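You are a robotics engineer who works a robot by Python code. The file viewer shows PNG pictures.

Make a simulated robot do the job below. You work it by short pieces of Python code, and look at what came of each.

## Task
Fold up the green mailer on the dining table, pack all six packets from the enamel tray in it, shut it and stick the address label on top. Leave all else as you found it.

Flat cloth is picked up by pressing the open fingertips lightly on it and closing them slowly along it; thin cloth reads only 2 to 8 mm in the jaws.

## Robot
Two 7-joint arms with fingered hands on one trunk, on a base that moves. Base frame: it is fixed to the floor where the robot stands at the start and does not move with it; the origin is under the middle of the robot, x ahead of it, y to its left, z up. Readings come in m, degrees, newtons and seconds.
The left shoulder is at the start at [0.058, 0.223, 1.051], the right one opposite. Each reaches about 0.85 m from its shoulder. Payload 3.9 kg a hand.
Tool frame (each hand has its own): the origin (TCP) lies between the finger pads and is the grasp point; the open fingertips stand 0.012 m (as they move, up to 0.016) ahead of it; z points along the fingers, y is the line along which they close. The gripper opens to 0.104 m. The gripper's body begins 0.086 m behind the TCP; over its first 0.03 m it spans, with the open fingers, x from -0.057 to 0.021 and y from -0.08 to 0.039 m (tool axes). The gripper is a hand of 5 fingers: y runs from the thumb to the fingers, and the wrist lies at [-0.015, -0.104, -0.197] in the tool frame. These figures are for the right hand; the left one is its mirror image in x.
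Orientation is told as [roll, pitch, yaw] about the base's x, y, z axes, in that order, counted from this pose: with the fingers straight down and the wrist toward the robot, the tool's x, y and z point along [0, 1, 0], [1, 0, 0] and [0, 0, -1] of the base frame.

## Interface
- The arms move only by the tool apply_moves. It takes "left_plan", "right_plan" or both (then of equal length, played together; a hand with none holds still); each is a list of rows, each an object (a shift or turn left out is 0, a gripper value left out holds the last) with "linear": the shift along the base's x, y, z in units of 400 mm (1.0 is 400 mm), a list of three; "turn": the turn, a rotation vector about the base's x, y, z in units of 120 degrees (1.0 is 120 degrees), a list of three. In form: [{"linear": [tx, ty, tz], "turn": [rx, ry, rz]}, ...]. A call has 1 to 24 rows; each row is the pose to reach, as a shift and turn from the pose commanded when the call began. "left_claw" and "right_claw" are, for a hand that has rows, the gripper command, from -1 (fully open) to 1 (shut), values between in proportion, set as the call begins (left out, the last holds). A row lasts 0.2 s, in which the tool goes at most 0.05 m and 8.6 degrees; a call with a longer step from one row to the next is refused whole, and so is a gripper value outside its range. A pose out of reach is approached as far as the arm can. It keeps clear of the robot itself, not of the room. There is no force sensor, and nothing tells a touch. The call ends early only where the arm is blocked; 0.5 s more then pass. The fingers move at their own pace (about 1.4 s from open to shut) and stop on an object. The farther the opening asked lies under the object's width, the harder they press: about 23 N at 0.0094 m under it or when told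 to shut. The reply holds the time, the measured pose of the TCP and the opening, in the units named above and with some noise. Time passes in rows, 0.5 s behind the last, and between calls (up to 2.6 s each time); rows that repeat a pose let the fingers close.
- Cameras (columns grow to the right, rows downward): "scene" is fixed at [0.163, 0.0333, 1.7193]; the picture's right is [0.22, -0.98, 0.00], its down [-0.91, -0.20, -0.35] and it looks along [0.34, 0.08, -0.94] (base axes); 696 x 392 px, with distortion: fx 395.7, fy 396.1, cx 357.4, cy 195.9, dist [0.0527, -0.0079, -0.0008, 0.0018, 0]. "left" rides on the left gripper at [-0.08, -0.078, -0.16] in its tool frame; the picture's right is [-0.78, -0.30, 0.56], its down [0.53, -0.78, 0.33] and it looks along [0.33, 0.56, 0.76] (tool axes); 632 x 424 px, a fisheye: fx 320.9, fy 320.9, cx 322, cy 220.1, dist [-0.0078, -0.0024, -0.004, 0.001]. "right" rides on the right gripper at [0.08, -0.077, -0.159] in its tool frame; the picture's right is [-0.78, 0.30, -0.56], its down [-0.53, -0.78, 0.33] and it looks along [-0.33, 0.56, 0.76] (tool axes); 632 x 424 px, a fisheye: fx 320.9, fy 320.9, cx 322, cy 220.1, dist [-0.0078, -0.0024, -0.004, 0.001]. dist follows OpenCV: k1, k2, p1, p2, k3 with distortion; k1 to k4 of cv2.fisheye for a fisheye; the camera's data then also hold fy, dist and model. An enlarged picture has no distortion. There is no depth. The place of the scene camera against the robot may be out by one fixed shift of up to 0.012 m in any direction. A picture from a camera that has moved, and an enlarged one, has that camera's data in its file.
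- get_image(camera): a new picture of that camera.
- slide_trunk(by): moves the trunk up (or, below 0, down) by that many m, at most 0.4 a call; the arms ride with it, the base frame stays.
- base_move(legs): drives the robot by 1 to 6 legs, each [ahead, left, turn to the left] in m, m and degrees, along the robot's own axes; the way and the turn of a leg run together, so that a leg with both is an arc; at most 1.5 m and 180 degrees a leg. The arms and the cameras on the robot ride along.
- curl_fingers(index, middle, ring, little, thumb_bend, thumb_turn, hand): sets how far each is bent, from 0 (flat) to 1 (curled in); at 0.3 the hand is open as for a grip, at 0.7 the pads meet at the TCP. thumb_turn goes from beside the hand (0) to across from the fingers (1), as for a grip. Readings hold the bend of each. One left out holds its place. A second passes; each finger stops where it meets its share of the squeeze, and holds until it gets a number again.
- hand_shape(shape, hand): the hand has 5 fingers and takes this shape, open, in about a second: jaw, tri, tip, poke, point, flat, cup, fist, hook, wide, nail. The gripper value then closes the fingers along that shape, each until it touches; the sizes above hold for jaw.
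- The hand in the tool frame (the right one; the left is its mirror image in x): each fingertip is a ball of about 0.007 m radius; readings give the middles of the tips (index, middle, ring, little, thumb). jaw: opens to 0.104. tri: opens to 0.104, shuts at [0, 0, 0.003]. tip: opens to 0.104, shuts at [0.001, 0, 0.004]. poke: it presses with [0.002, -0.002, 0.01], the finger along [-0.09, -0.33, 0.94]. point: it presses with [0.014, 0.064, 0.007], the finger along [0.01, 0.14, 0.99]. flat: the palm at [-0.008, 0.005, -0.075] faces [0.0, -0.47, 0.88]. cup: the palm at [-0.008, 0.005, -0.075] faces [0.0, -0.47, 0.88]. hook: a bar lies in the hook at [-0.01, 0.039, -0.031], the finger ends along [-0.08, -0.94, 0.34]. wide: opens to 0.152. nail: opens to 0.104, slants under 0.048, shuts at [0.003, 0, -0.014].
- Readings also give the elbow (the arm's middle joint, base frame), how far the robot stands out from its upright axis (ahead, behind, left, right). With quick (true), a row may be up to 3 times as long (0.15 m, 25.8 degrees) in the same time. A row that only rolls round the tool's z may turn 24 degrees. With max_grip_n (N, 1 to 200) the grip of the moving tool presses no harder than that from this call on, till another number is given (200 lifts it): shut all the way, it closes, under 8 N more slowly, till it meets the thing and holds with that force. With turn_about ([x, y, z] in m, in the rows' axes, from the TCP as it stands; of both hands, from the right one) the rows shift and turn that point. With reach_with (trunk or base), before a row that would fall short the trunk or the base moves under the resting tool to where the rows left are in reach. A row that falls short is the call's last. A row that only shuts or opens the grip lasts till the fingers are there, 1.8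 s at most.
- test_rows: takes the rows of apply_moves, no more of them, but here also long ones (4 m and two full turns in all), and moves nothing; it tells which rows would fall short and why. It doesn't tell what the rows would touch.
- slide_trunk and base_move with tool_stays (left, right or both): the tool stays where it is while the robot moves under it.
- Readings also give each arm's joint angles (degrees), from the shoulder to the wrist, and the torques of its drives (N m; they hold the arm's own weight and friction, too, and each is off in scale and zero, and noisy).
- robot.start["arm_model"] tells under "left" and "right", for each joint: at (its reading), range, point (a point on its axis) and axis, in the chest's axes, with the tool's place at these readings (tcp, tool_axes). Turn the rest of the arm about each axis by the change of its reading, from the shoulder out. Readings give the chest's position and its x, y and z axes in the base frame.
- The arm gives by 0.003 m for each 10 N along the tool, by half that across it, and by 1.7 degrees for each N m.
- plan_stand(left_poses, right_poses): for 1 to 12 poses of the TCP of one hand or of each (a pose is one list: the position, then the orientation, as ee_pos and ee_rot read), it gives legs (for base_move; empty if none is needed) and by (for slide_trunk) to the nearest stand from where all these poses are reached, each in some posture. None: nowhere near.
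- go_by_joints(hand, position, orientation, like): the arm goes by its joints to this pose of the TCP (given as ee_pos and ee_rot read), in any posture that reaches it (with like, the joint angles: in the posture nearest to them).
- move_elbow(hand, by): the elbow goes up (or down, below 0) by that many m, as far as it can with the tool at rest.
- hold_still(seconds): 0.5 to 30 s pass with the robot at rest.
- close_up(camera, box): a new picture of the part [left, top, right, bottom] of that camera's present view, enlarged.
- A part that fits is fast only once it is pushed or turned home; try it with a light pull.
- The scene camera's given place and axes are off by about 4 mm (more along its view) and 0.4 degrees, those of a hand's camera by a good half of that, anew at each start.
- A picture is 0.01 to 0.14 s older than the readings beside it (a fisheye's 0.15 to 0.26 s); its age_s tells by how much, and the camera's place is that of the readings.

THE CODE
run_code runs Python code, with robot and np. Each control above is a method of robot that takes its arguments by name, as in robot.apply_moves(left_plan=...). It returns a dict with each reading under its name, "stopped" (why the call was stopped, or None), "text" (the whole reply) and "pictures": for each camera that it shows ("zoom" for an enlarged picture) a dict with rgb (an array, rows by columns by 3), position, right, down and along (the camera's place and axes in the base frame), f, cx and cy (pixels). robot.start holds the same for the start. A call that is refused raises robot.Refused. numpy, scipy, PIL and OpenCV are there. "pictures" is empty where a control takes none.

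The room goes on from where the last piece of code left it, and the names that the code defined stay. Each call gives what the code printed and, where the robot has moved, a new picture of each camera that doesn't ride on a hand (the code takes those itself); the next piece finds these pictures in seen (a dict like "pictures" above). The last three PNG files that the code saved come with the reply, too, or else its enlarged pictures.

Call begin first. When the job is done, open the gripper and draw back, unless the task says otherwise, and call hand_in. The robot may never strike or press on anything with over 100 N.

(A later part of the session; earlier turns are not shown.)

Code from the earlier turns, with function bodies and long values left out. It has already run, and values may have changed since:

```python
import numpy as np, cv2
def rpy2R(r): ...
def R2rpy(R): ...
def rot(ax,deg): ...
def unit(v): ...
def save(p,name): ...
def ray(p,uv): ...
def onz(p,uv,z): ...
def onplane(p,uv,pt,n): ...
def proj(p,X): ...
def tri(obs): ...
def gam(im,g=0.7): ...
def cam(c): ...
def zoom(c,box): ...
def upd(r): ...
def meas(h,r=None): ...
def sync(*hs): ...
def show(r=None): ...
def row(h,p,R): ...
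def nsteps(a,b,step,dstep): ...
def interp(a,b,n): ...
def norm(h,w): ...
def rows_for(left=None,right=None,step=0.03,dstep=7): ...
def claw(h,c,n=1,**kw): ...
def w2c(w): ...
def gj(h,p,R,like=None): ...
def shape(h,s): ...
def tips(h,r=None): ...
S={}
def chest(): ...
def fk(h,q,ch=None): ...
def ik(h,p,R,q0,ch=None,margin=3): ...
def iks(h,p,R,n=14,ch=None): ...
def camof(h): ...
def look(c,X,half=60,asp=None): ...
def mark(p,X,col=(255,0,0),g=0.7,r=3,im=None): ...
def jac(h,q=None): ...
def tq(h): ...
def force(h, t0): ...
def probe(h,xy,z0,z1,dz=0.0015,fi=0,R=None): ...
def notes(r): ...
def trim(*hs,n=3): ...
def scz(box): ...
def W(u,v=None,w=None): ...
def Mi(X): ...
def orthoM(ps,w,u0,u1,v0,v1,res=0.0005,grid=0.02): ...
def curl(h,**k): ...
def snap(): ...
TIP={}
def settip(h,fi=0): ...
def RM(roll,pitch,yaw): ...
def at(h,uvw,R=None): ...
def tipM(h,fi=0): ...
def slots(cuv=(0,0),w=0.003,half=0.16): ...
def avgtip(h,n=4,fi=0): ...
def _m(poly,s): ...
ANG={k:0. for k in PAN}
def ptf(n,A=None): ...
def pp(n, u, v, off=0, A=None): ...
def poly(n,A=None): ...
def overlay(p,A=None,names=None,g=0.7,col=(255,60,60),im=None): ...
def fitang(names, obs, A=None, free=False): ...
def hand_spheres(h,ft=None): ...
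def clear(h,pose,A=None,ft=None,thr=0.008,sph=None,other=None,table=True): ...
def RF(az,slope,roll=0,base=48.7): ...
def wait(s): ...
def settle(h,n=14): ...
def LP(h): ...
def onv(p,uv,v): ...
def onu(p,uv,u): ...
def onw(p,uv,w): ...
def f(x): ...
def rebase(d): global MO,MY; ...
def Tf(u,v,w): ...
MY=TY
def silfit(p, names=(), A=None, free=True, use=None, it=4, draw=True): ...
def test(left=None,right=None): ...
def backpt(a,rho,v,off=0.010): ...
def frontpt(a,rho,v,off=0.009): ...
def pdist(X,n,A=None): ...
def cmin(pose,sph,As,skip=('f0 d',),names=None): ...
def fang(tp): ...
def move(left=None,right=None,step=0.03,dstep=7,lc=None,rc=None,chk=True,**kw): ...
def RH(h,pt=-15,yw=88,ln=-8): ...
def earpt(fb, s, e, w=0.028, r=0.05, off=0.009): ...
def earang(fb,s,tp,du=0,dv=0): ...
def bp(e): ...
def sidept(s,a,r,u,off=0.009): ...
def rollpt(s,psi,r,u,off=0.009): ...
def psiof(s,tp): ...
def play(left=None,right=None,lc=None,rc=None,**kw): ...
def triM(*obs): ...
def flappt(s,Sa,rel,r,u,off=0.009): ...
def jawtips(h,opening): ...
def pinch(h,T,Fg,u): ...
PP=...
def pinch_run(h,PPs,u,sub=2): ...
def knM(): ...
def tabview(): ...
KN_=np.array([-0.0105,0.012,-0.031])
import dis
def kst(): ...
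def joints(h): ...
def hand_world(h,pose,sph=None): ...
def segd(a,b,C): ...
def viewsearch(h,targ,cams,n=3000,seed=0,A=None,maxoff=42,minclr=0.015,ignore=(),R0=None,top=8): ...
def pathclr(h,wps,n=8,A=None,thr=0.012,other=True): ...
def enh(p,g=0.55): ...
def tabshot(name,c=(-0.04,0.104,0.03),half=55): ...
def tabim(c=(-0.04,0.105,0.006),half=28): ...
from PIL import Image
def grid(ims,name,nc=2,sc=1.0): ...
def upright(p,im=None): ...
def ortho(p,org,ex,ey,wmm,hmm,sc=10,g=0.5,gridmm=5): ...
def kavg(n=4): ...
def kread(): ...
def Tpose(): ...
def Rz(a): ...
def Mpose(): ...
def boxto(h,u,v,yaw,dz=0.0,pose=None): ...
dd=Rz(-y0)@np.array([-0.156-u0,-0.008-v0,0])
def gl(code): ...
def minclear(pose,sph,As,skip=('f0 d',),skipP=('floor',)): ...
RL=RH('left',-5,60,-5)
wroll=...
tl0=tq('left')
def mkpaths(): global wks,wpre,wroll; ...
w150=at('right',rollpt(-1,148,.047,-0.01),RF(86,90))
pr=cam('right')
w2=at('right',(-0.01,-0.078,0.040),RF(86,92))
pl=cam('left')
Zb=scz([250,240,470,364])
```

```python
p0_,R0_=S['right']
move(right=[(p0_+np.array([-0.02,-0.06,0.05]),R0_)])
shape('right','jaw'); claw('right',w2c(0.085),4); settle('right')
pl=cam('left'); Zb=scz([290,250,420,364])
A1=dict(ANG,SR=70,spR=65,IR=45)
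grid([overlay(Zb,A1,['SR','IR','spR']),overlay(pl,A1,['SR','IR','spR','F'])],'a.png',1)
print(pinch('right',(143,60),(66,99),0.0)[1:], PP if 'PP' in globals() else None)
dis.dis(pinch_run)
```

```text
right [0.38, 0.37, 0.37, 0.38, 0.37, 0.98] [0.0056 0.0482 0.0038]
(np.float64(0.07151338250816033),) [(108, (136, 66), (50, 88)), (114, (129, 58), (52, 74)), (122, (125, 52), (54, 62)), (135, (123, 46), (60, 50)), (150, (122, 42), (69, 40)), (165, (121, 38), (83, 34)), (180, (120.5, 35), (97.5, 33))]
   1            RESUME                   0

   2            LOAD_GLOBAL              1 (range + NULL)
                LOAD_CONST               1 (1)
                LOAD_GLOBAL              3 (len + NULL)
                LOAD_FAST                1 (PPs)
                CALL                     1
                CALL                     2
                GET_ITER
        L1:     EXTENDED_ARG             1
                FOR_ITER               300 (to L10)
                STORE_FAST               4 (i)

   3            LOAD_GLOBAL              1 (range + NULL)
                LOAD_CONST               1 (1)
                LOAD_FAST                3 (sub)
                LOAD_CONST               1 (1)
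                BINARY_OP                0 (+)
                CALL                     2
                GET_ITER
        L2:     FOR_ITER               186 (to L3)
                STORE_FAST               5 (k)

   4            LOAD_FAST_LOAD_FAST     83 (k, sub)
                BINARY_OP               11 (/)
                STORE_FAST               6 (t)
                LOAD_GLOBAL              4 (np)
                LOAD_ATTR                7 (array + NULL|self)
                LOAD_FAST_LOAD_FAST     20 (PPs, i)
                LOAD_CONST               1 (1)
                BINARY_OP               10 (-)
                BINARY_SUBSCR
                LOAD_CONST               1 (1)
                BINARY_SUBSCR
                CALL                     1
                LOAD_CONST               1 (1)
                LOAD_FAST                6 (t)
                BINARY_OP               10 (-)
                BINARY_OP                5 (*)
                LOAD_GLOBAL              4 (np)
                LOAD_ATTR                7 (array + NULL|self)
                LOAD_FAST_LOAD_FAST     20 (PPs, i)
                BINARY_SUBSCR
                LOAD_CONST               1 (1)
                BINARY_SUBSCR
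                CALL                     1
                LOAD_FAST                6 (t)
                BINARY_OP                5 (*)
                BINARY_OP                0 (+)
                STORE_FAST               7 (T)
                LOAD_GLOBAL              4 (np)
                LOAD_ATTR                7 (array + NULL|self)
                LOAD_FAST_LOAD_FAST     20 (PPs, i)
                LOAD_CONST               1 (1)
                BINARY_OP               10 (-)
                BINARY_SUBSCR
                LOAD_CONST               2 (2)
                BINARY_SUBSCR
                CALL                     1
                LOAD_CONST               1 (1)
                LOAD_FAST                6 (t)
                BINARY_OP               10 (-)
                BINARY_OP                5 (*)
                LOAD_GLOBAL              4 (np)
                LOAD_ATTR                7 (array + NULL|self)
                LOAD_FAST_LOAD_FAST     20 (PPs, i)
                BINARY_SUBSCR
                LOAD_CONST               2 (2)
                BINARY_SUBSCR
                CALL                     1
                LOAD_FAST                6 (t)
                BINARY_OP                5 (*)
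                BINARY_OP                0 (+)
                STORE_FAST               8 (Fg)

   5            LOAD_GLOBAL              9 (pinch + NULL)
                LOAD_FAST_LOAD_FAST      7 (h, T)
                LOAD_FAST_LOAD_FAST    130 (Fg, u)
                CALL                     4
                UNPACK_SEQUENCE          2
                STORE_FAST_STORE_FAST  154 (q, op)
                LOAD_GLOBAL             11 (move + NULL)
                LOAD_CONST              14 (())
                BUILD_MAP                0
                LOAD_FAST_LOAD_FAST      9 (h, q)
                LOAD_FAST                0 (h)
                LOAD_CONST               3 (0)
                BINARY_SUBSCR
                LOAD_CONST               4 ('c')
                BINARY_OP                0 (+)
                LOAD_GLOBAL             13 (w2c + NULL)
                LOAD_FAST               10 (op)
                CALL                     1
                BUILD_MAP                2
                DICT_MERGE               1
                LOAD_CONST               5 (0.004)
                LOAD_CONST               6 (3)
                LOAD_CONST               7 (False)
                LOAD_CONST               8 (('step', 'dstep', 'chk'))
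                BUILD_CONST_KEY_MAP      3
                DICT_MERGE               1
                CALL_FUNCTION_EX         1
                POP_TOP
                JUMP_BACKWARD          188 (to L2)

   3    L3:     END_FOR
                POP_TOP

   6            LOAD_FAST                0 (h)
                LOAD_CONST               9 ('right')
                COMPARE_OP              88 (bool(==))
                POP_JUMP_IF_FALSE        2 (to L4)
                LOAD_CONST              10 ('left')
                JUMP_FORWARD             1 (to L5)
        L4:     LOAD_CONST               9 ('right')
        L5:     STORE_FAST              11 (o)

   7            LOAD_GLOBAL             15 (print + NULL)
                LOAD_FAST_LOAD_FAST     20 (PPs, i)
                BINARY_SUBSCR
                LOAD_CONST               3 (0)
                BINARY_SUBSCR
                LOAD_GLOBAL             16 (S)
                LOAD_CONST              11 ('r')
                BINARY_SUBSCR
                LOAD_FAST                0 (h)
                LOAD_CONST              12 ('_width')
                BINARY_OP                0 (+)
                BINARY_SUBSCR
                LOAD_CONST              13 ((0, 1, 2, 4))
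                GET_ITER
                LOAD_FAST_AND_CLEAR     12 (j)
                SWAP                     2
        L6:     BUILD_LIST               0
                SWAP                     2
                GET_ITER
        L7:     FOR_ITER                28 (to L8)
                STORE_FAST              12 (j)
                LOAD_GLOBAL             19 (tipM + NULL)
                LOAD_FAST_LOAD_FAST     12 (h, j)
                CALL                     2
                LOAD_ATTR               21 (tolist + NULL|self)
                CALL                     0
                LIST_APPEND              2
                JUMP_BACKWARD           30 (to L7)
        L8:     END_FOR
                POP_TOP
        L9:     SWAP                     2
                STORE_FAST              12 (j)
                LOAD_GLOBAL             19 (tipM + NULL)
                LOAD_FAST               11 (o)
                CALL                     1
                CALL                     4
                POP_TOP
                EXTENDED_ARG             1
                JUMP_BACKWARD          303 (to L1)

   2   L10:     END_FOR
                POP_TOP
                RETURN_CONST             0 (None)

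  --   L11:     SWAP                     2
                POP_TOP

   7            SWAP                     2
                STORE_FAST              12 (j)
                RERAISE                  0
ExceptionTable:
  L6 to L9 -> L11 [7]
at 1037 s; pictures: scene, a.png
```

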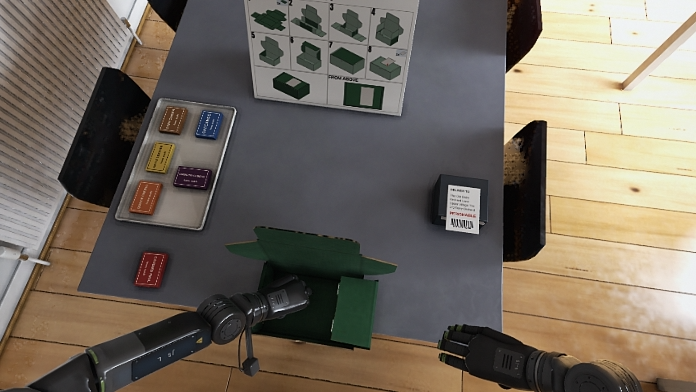

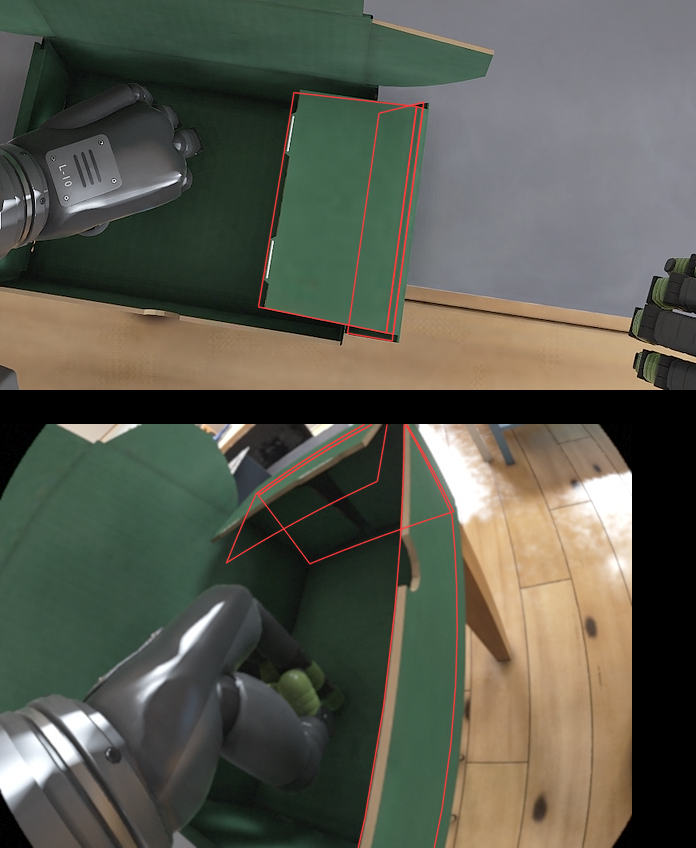

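```python
PPR=[(90,(152,60),(70,111)),(100,(144,59),(67,101)),(105,(136,61),(59,91)),(114,(129,58),(53,75)),(122,(125,52),(54,62)),(135,(123,46),(60,50)),(150,(122,42),(69,40)),(165,(121,36),(83,31))]
UP=0.007
angs=[(68,100),(70,108),(78,108),(85,112),(89,122),(90,135),(90,150),(90,165)]
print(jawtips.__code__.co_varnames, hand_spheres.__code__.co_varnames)
wps=[]
for (n_,T_,F_),(sr,psi) in zip(PPR,angs):
    q,op=pinch('right',T_,F_,UP); wps.append(q)
    print(n_,round(op,3),np.round(R2rpy(q[1])),clear('right',q,A=dict(ANG,SR=sr,spR=65,IR=psi-65),ft=jawtips('right',op),other=S['left'],thr=0.01))
q0,op0=pinch('right',PPR[0][1],PPR[0][2],UP)
appr=[(q0[0]+rot('z',MY)@np.array([-0.02,-0.07,0.08]),q0[1]),(q0[0]+rot('z',MY)@np.array([0,-0.025,0.035]),q0[1])]
pathclr('right',appr+[q0],A=dict(ANG,SR=68,spR=65,IR=35),thr=0.008)
print(test(right=appr+wps+[(W(UP,-0.109,0.024),RM(0,2,90))]))
```

```text
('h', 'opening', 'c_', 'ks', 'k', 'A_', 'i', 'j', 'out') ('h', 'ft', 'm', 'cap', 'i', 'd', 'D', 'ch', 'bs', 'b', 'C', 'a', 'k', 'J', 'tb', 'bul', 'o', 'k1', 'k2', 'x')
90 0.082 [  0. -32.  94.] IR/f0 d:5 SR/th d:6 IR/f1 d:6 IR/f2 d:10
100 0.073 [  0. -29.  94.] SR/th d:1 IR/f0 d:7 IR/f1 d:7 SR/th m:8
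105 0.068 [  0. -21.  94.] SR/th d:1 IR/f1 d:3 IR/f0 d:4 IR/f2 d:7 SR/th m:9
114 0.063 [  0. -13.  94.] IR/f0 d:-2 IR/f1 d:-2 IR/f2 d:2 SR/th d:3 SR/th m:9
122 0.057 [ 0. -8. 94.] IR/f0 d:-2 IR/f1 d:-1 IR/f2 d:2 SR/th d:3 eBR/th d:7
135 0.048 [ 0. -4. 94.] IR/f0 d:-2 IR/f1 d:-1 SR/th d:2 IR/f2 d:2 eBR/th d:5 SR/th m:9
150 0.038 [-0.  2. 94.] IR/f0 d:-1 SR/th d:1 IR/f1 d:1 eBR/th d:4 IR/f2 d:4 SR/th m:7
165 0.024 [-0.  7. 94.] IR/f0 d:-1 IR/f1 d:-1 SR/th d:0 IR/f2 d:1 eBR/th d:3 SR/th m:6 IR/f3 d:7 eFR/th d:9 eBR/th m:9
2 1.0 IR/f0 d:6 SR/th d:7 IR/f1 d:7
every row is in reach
at 1037 s; pictures: scene
```

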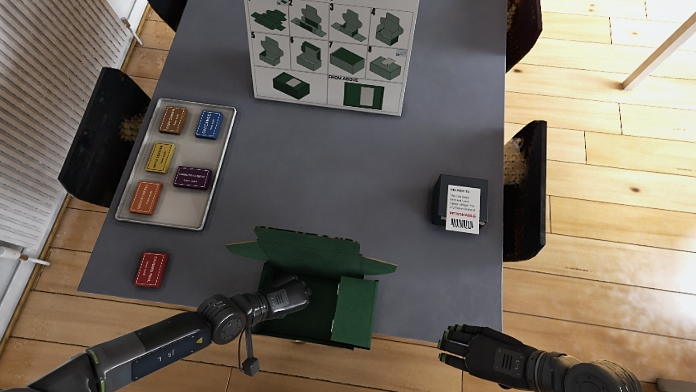

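```python
move(right=appr,rc=w2c(op0)); move(right=[q0],step=0.01); trim('right')
pinch_run('right',PPR[:6],UP,2)
pl=cam('left'); save(enh(pl,0.6),'a.png')
Zb=scz([270,250,400,364]); save(enh(Zb,0.7),'b.png')
```

```text
100 0.0718 [[2.4, -69.0, 98.8], [19.8, -68.3, 100.3], [37.0, -69.2, 104.4], [8.5, -144.1, 58.4]] [ 5.1 22.9 10.8]
105 0.0569 [[3.3, -64.6, 88.1], [19.1, -62.6, 89.6], [35.6, -69.0, 90.9], [7.7, -130.3, 63.8]] [ 5.2 22.9 10.8]
114 0.0626 [[1.0, -52.0, 75.1], [17.7, -51.8, 75.6], [33.1, -53.2, 79.3], [6.7, -128.8, 57.7]] [ 5.2 22.9 10.8]
122 0.0498 [[2.1, -58.8, 63.4], [19.0, -57.6, 63.3], [34.3, -61.9, 65.2], [7.6, -122.2, 55.0]] [ 5.2 22.9 10.8]
135 0.0438 [[2.3, -62.1, 50.6], [19.1, -61.4, 50.5], [35.8, -64.2, 54.7], [8.2, -121.0, 47.1]] [ 5.2 22.9 10.8]
at 1051 s; pictures: scene, a.png, b.png
```

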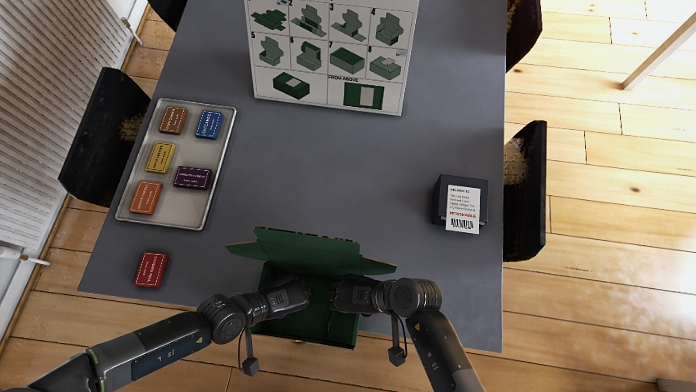

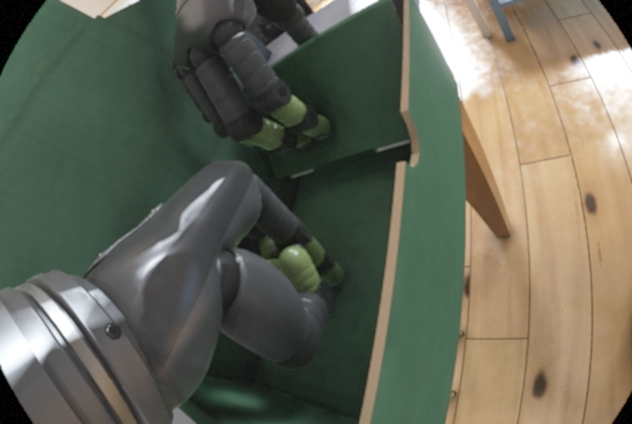

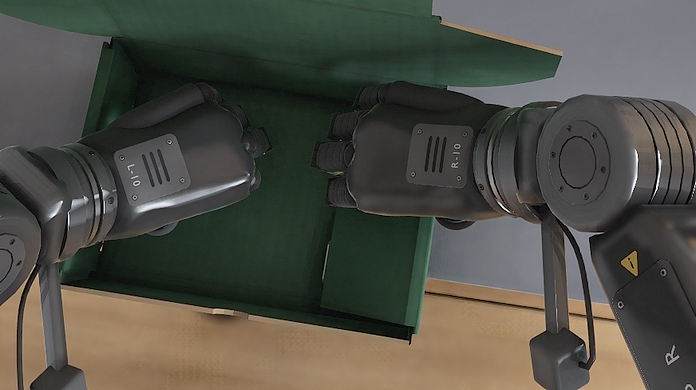

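```python
PP2=PPR[5:]+[(172,(121,29),(89,25))]
pinch_run('right',PP2,UP,2)
pa=look('left',W(-0.02,-0.10,0.02),70); save(enh(pa,0.5),'a.png')
move(right=[(W(UP,-0.109,0.024),RM(0,2,91))],step=0.004,rc=w2c(0.012))
claw('right',1,5)
print(S['r']['right_width'],[tipM('right',i) for i in (0,1,2,4)])
pb=look('left',W(-0.02,-0.10,0.02),70); save(enh(pb,0.5),'b.png')
pc=look('left',W(-0.037,-0.105,0.005),25); save(enh(pc,0.45),'c.png')
```

```text
150 0.0372 [[2.4, -71.8, 39.4], [19.2, -70.4, 40.0], [34.7, -73.6, 43.0], [8.4, -120.5, 42.3]] [ 5.3 22.8 10.8]
165 0.0264 [[1.8, -86.6, 34.8], [19.4, -85.4, 35.7], [34.9, -85.3, 39.6], [7.7, -120.2, 40.2]] [ 5.2 22.9 10.8]
172 0.023 [[2.0, -86.7, 33.8], [18.9, -86.9, 34.2], [34.9, -87.5, 38.2], [7.9, -120.3, 38.9]] [ 4.7 22.8 10.3]
0.0209 [array([  3.4, -89.1,  33.3]), array([ 19.8, -89.3,  34.2]), array([ 36.6, -89.6,  38.4]), array([   9.4, -120.2,   35.7])]
at 1059 s; pictures: scene, a.png, b.png, c.png
```

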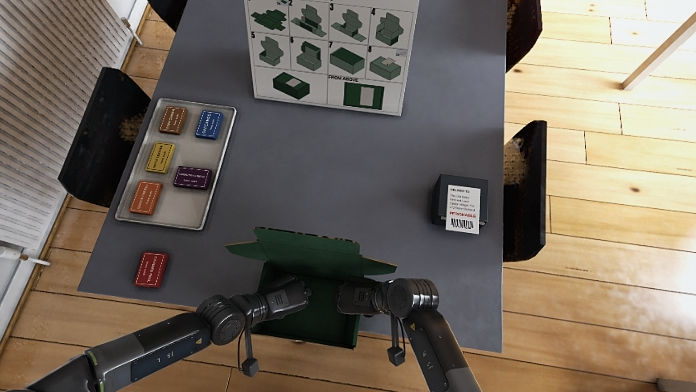

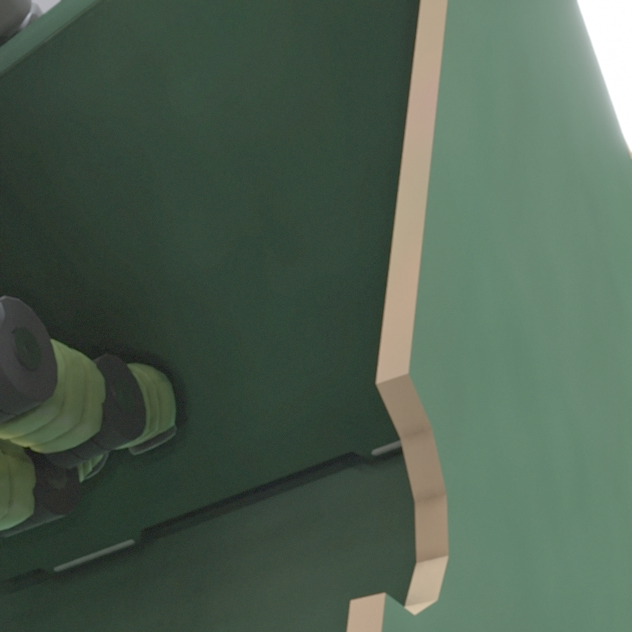

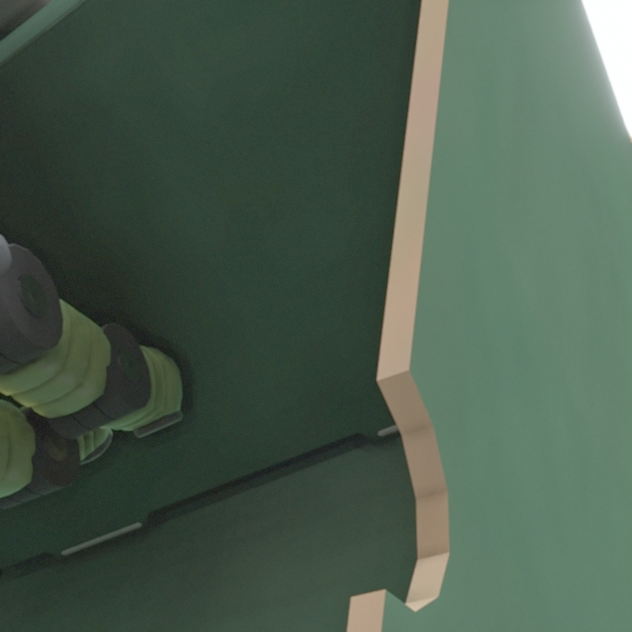

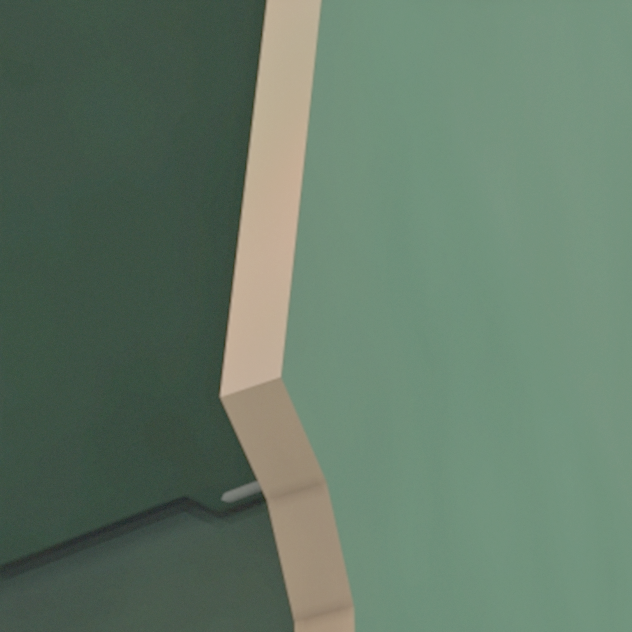

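```python
Rp=RM(0,2,91)
move(right=[(W(UP,-0.106,0.038),Rp)],step=0.003)
print(S['r']['right_width'],[tipM('right',i) for i in (0,1,2,4)])
claw('right',w2c(0.036),3)
move(right=[(W(UP,-0.102,0.034),Rp),(W(UP,-0.102,0.020),Rp)],step=0.003)
print(S['r']['right_width'],[tipM('right',i) for i in (0,1,2,4)])
move(right=[(W(UP,-0.108,0.021),Rp)],step=0.0015,rc=1)
claw('right',1,4)
print(S['r']['right_width'],[tipM('right',i) for i in (0,1,2,4)])
pb=look('left',W(-0.0,-0.10,0.01),55); save(enh(pb,0.45),'b.png')
```

```text
0.0179 [array([  4. , -92.5,  35.1]), array([ 18.9, -91.4,  35.9]), array([ 36.7, -91.3,  38.9]), array([   8.8, -119.9,   36.8])]
0.0341 [array([  0.6, -78.3,  13. ]), array([ 17.7, -76.7,  13.4]), array([ 35.2, -74.5,  17.7]), array([   7.5, -127.4,   16.4])]
0.0101 [array([   3.7, -100.6,   17. ]), array([ 19.4, -99.5,  18.3]), array([  36. , -100.1,   20.4]), array([   8.8, -119.7,   19.4])]
at 1067 s; pictures: scene, b.png
```

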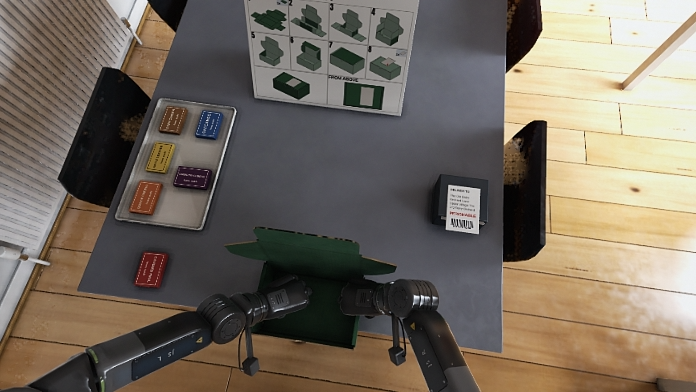

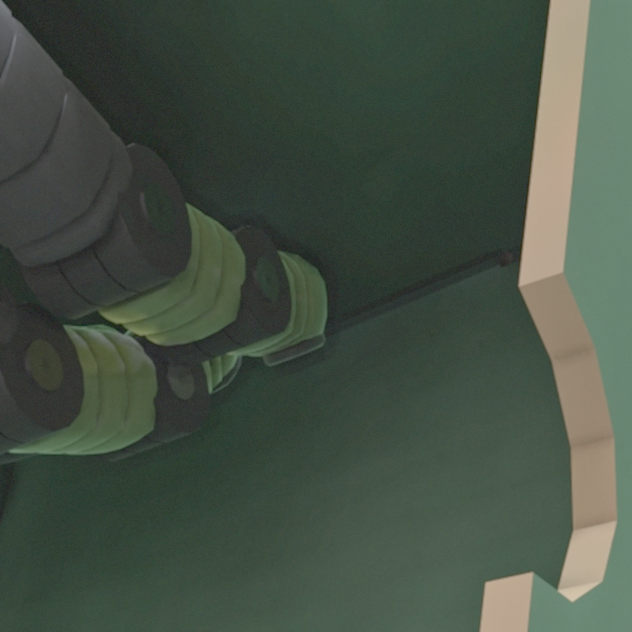

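```python
move(left=[at('left',(0.003,0.025,0.03),RL)],step=0.006)
Zs=scz([170,200,450,357])
ANG.update(SR=90,spR=80,IR=100)
res=viewsearch('left',(-0.04,-0.102,0.005),lambda g:(g.uniform(-0.07,-0.02),g.uniform(0.02,0.14),g.uniform(0.12,0.25)),ignore=('floor','IR'),R0=RM(0,-35,-90),n=3000)
for s_,L,p_,R_,c_ in res: print(round(L,3),np.round(Mi(p_),3),np.round(c_,3),np.round(R2rpy(R_)),test(left=[at('left',(-0.01,0.03,0.13),RL),(p_,R_)])[:60])
```

```text
0.237 [-0.12  -0.097  0.085] [-0.066  0.075  0.16 ] [  15.  -31. -144.] every row is in reach
0.274 [ 0.051 -0.038  0.144] [-0.061  0.121  0.163] [  37.  -36. -107.] every row is in reach
0.291 [ 0.031 -0.053  0.159] [-0.06   0.115  0.197] [  19.  -43. -100.] every row is in reach
0.283 [ 0.009 -0.067  0.165] [-0.06   0.114  0.187] [  35.  -37. -119.] every row is in reach
0.313 [ 0.029 -0.043  0.16 ] [-0.064  0.114  0.23 ] [  5. -39. -86.] every row is in reach
0.287 [-0.123 -0.094  0.131] [-0.068  0.056  0.242] [ -18.  -31. -115.] every row is in reach
0.312 [-0.003 -0.029  0.109] [-0.062  0.107  0.236] [ -2. -20. -92.] every row is in reach
0.308 [-0.035 -0.092  0.183] [-0.07   0.09   0.244] [  12.  -38. -112.] every row is in reach
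at 1069 s; pictures: scene, 1523_zoom.png
```

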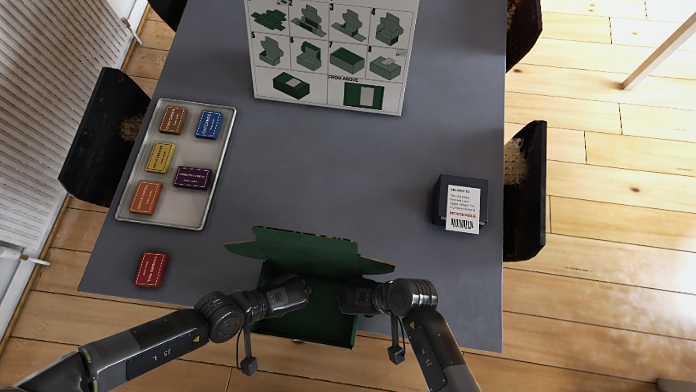

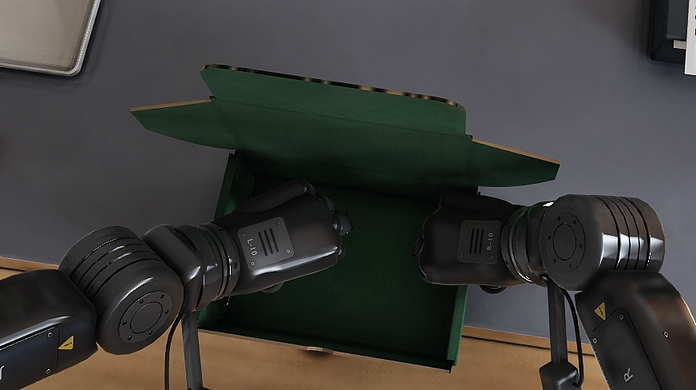

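```python
VL=(W(-0.01,0.0,0.125),RM(0,-22,-92))
wl=[at('left',(-0.003,0.02,0.13),RL),VL]
pathclr('left',wl,thr=0.012)
move(left=wl)
def tabimR(half=30): return enh(look('left',W(-0.04,-0.105,0.006),half),0.45)['rgb']
ims=[tabimR()]
for wd in [0.012,0.025,0.045]:
    claw('right',w2c(wd),2); ims.append(tabimR())
grid([i[130:480] for i in ims],'a.png')
save(enh(cam('left'),0.6),'b.png')
```

```text
at 1076 s; pictures: scene, a.png, b.png
```

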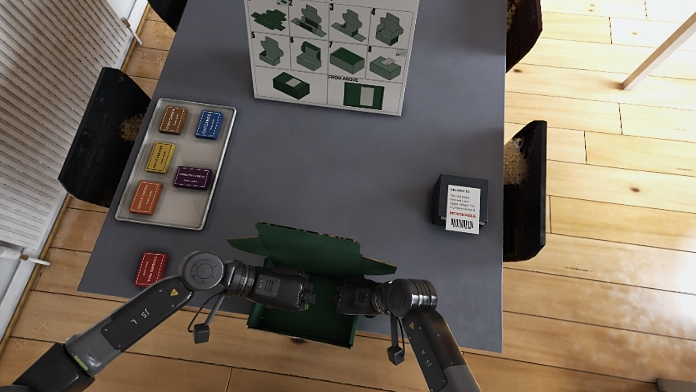

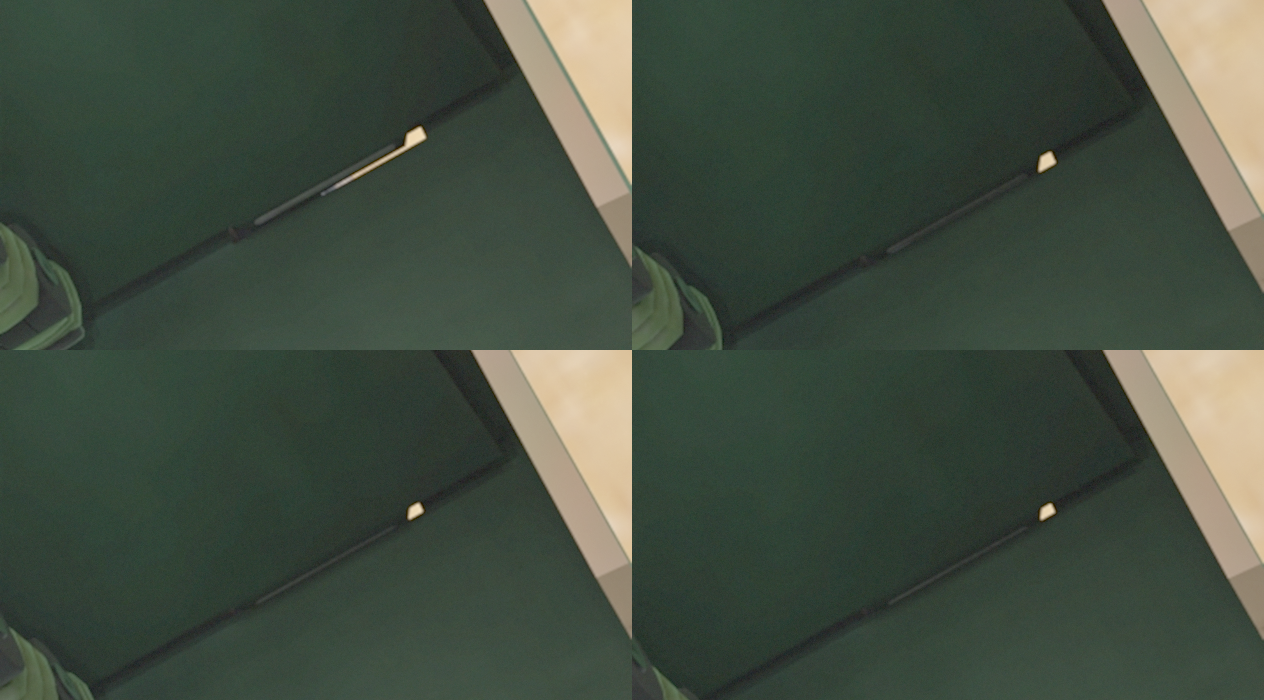

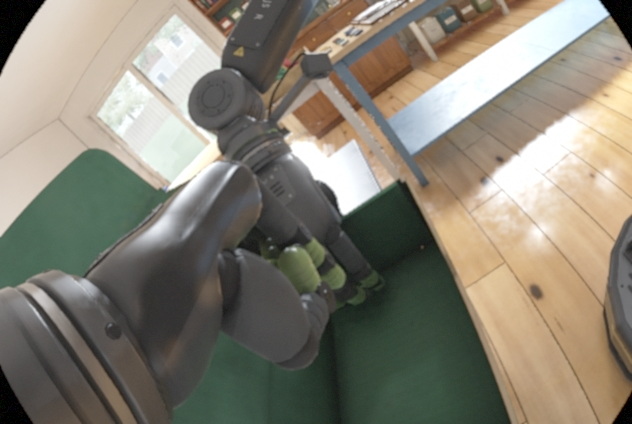

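```python
move(left=[(W(-0.04,0.10,0.17),RM(0,-10,-80))])
move(right=[(W(UP,-0.109,0.028),Rp)],step=0.004)
claw('right',w2c(0.015),2); claw('right',1,3)
print([tipM('right',i) for i in (0,1,2,4)])
u0_,v0_,y0_=Mpose()
q=boxto('right',-0.085,-0.008,0,0.0)
move(right=[q],step=0.008,dstep=1.5)
dd=Rz(-y0_)@np.array([-0.085-u0_,-0.008-v0_,0]); rebase({'du':dd[0]*1000,'dv':dd[1]*1000,'dyaw':-y0_})
claw('right',w2c(0.045),3)
move(right=[(S['right'][0]+np.array([0,0,0.10]),S['right'][1]),(W(-0.08,-0.2,0.17),RM(0,-10,80))],left=[(W(-0.12,0.2,0.19),RM(0,-10,-60))])
Zs=scz([200,170,450,330]); Image.fromarray(overlay(Zs)).save('a.png')
```

```text
[array([  2.5, -97.9,  24.7]), array([ 18.9, -98.8,  25.1]), array([  34.7, -100.5,   27.9]), array([   5.9, -116.1,   25.3])]
Traceback (most recent call last):
  File "code192", line 8, in <module>
    move(right=[q],step=0.008,dstep=1.5)
    ~~~~^^^^^^^^^^^^^^^^^^^^^^^^^^^^^^^^
  File "code75", line 4, in move
    if not t.startswith('every'): raise RuntimeError('not run: '+t)
                                  ^^^^^^^^^^^^^^^^^^^^^^^^^^^^^^^^^
RuntimeError: not run: right hand would fall short: row 1 (row 1: the arm is stretched; short by 0.027 m and 0.0 degrees; the last pose is in reach with the trunk moved by -0.15 m; with reach_with the robot looks for a place from which the rows are in reach)
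at 1081 s; pictures: scene
```

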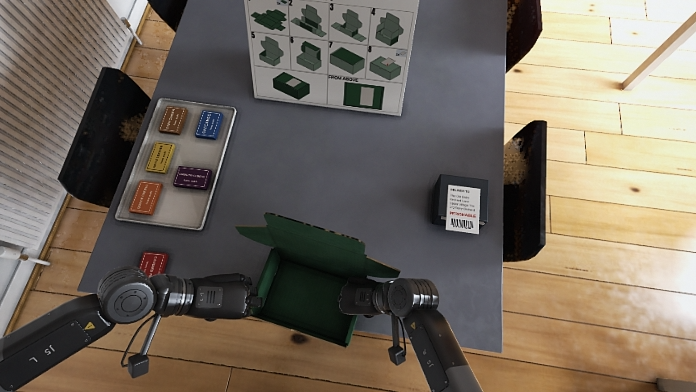

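```python
S['r']=robot.base_move(legs=[[0.10,0,0]],tool_stays='both'); print(S['r']['stopped'])
show(); trim('left','right'); show()
move(left=[(W(-0.12,0.22,0.19),RM(0,-10,-60))])
Zs=scz([200,190,420,357])
Image.fromarray(ortho(Zs,(0,0,85),(0,-1,0),(1,0,0),320,220,3,0.7,20)).save('a.png')
```

```text
None
left [0.1782 0.2522 0.9308] [-0.2, -10.1, -75.8] w 0.0001 err [-1.2 -1.2  1.8] 0.3 q [113.1, 47.9, -121.0, 108.8, -47.1, 31.0, 131.5] elb [-0.0339, 0.6026, 1.2056]
right [0.2422 0.0483 0.7865] [0.1, 1.7, 95.3] w 0.006 err [ 1.5  0.2 -0.5] 0.5 q [92.1, 36.7, -115.4, 84.6, -52.9, 42.0, 114.7] elb [0.0834, -0.2502, 1.1247]
t 1084.1 stopped None
left [0.1782 0.2522 0.9307] [-0.2, -10.1, -75.8] w 0.0001 err [0.1 0.  0. ] 0.0 q [113.1, 47.8, -121.0, 108.8, -47.1, 31.0, 131.5] elb [-0.0339, 0.6026, 1.2056]
right [0.2419 0.0485 0.7866] [0.1, 1.7, 95.3] w 0.006 err [ 0. -0.  0.] 0.0 q [92.1, 36.8, -115.4, 84.7, -53.0, 42.0, 114.7] elb [0.0834, -0.2502, 1.1247]
t 1085.7 stopped None
at 1087 s; pictures: scene, a.png
```

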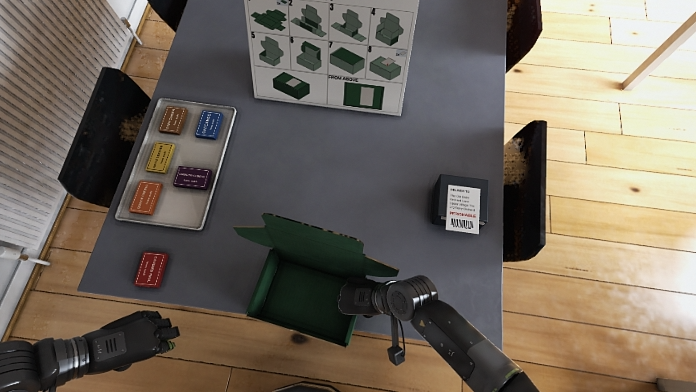

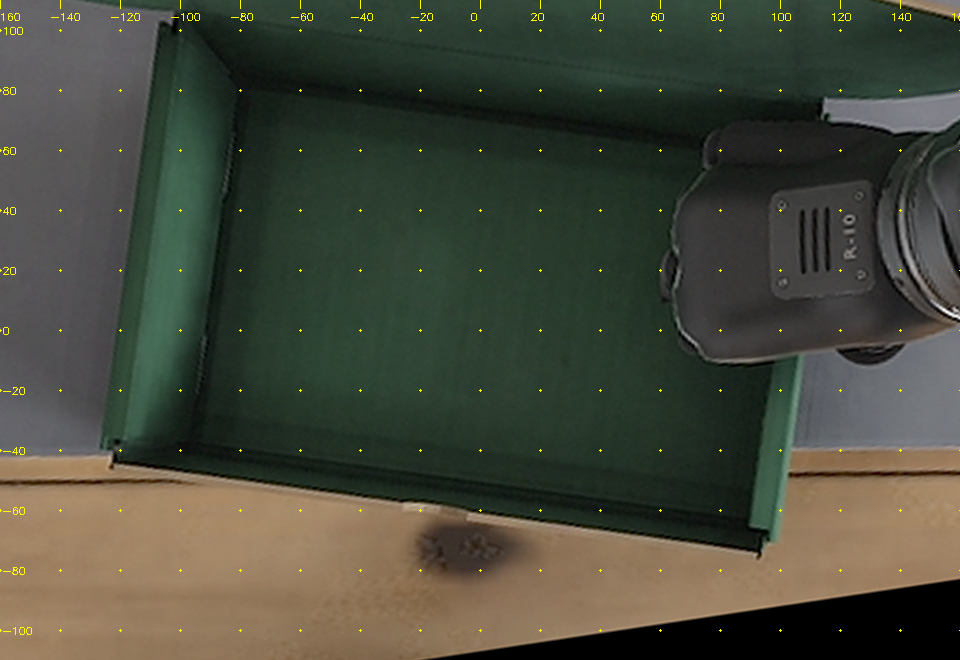

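```python
rebase({'du':17,'dv':4,'dyaw':-7.7})
u0_,v0_,y0_=Mpose()
q=boxto('right',-0.085,-0.008,0,0.0)
move(right=[q],step=0.008,dstep=1.5)
dd=Rz(-y0_)@np.array([-0.085-u0_,-0.008-v0_,0]); rebase({'du':dd[0]*1000,'dv':dd[1]*1000,'dyaw':-y0_})
print([tipM('right',i) for i in (0,1,2,4)])
claw('right',w2c(0.045),3)
move(right=[(S['right'][0]+np.array([0,0,0.10]),S['right'][1]),(W(-0.10,-0.22,0.17),RM(0,-10,80))])
Zs=scz([200,170,450,330]); Image.fromarray(overlay(Zs)).save('a.png')
Image.fromarray(ortho(Zs,(0,0,85),(0,-1,0),(1,0,0),320,220,3,0.7,20)).save('b.png')
```

```text
MO in table frame [-135.7   -6.    -1. ] yaw -8.4
MO in table frame [-85.  -8.  -1.] yaw 0.0
[array([   1.8, -102.9,   26.4]), array([  17.4, -102.7,   24.5]), array([  34.5, -102.4,   27.3]), array([   9.6, -120.5,   27.9])]
at 1095 s; pictures: scene, a.png, b.png
```

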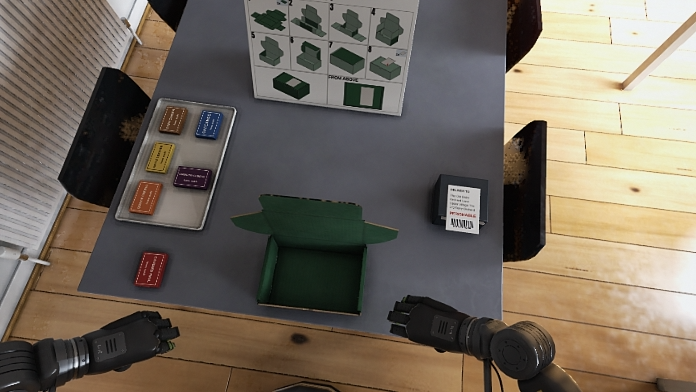

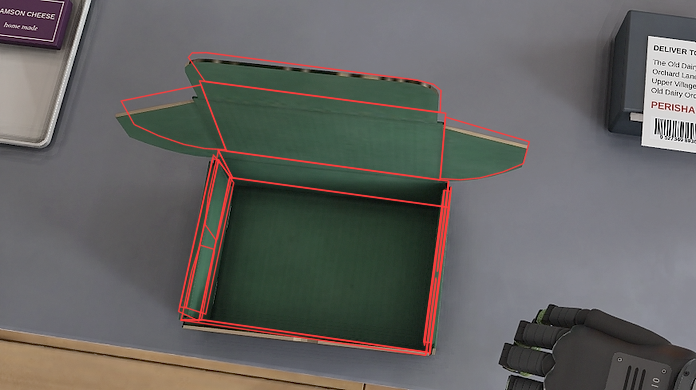

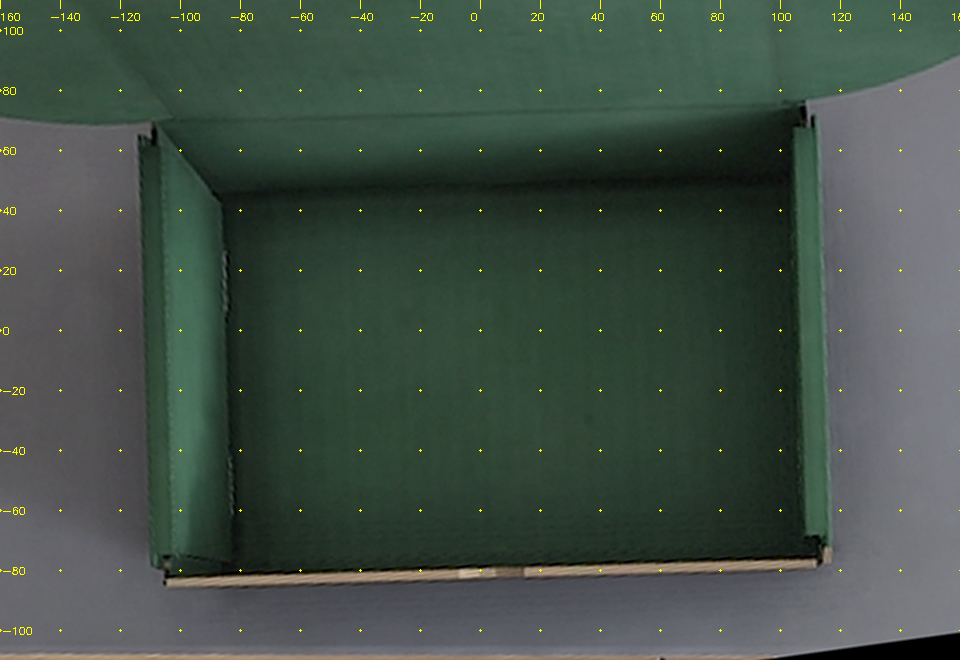

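```python
rebase({'du':-4,'dv':-1.3,'dyaw':1.7})
ANG.update(lid=-2,dL=17,tuck=12,spR=88,IR=92)
shape('left','fist'); settle('left'); shape('right','poke'); settle('right')
KNL=np.array([0.0105,0.012,-0.031]); TIP['left']=KNL
RkL=RM(0,-5,-35)
wl=[at('left',(-0.07,0.14,0.16),RkL),at('left',(-0.015,0.105,0.12),RkL),at('left',(-0.015,0.105,0.10),RkL)]
pathclr('left',wl,thr=0.012); print(test(left=wl))
VR=(W(-0.01,0.0,0.135),RM(0,-28,92))
wr=[(W(-0.05,-0.12,0.17),RM(0,-20,88)),VR]
pathclr('right',wr,thr=0.012); print(test(right=wr)); print(clear('right',VR,other=wl[-1],thr=0.03))
```

```text
MO in table frame [-89.   -9.3  -1. ] yaw 1.7
left [1.0, 1.0, 1.0, 1.0, 0.86, 0.85] [-0.0059 -0.0058 -0.0565]
right [0.71, 0.93, 0.95, 0.96, 1.0, 1.0] [ 0.0025 -0.0004  0.0031]
every row is in reach
every row is in reach
at 1102 s; pictures: scene
```

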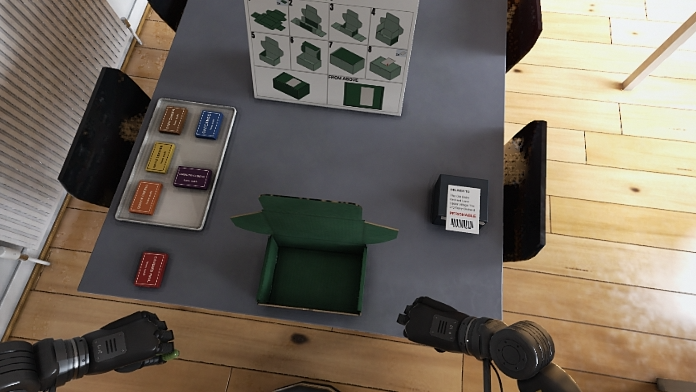

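```python
move(left=wl,right=wr); trim('left')
ims=[tabim((-0.035,0.105,0.006),28)]
tl0=tq('left')
def kl():
    m=meas('left'); print(np.round(Mi(m[0]+m[1]@KNL)*1000,1),np.round(force('left',tl0),1))
for w in [0.090,0.082,0.074,0.068]:
    move(left=[at('left',(-0.015,0.104,w),RkL)],step=0.004); kl()
    if w in (0.082,0.068): ims.append(tabim((-0.035,0.105,0.006),28))
move(left=[at('left',(-0.015,0.104,0.11),RkL)],step=0.005); kl()
ims.append(tabim((-0.035,0.105,0.006),28))
grid([i[130:480] for i in ims],'a.png')
```

```text
[-15.8 103.6  89.9] [ 0.6 -0.7 -0.8]
[-14.5 101.9  88.5] [  2.3  -0.7 -11.7]
[-15.4 102.2  87.8] [  0.1  -0.2 -21.1]
[-15.  101.9  86.1] [  3.2   1.2 -28.5]
[-17.1 104.4 110. ] [ 1.1 -0.8 -0.2]
at 1116 s; pictures: scene, a.png
```

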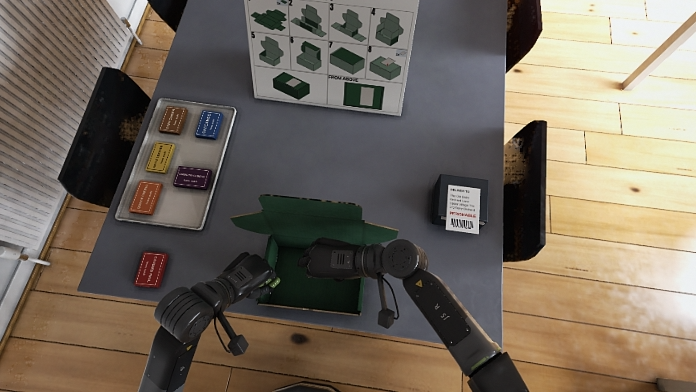

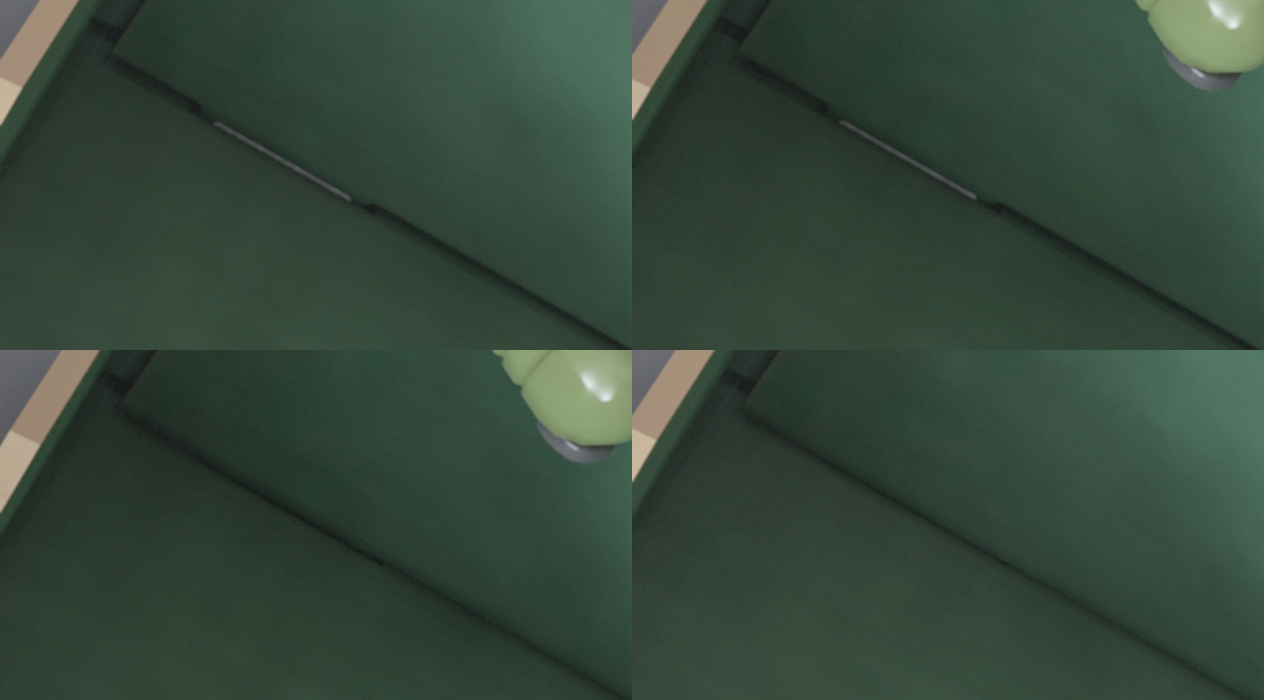

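```python
move(right=[(W(-0.05,-0.14,0.18),RM(0,-15,70))],left=[at('left',(-0.04,0.13,0.17),RkL)])
shape('right','fist'); settle('right'); TIP['right']=KN_
Rk=RM(0,-5,35)
wr=[at('right',(-0.05,-0.13,0.16),Rk),at('right',(-0.015,-0.105,0.12),Rk),at('right',(-0.015,-0.105,0.10),Rk)]
VL=(W(-0.01,-0.015,0.125),RM(0,-28,-92))
wl=[(W(-0.04,0.08,0.16),RM(0,-20,-70)),VL]
pathclr('right',wr,thr=0.012); pathclr('left',wl,thr=0.012); print(clear('left',VL,other=wr[-1],thr=0.03))
move(left=wl,right=wr); trim('right')
def tabimR(half=28): return enh(look('left',W(-0.035,-0.105,0.006),half),0.45)['rgb']
ims=[tabimR()]
t0=tq('right')
for w in [0.090,0.082,0.074,0.068]:
    move(right=[at('right',(-0.015,-0.104,w),Rk)],step=0.004); m=meas('right'); print(np.round(Mi(m[0]+m[1]@KN_)*1000,1),np.round(force('right',t0),1))
    if w in (0.082,0.068): ims.append(tabimR())
move(right=[at('right',(-0.015,-0.104,0.11),Rk)],step=0.005)
ims.append(tabimR())
grid([i[130:480] for i in ims],'a.png')
```

```text
right [1.0, 1.0, 1.0, 1.0, 0.86, 0.84] [ 0.005  -0.0051 -0.058 ]

[ -13.3 -104.2   89.6] [ 0.7  1.3 -0.4]
[ -13.6 -103.4   88.6] [-6.6 -3.6 -8.7]
[ -14.1 -103.    86.9] [-11.2  -5.  -15. ]
[ -14.7 -101.2   85.8] [-12.6  -5.1 -20.6]
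at 1133 s; pictures: scene, a.png
```

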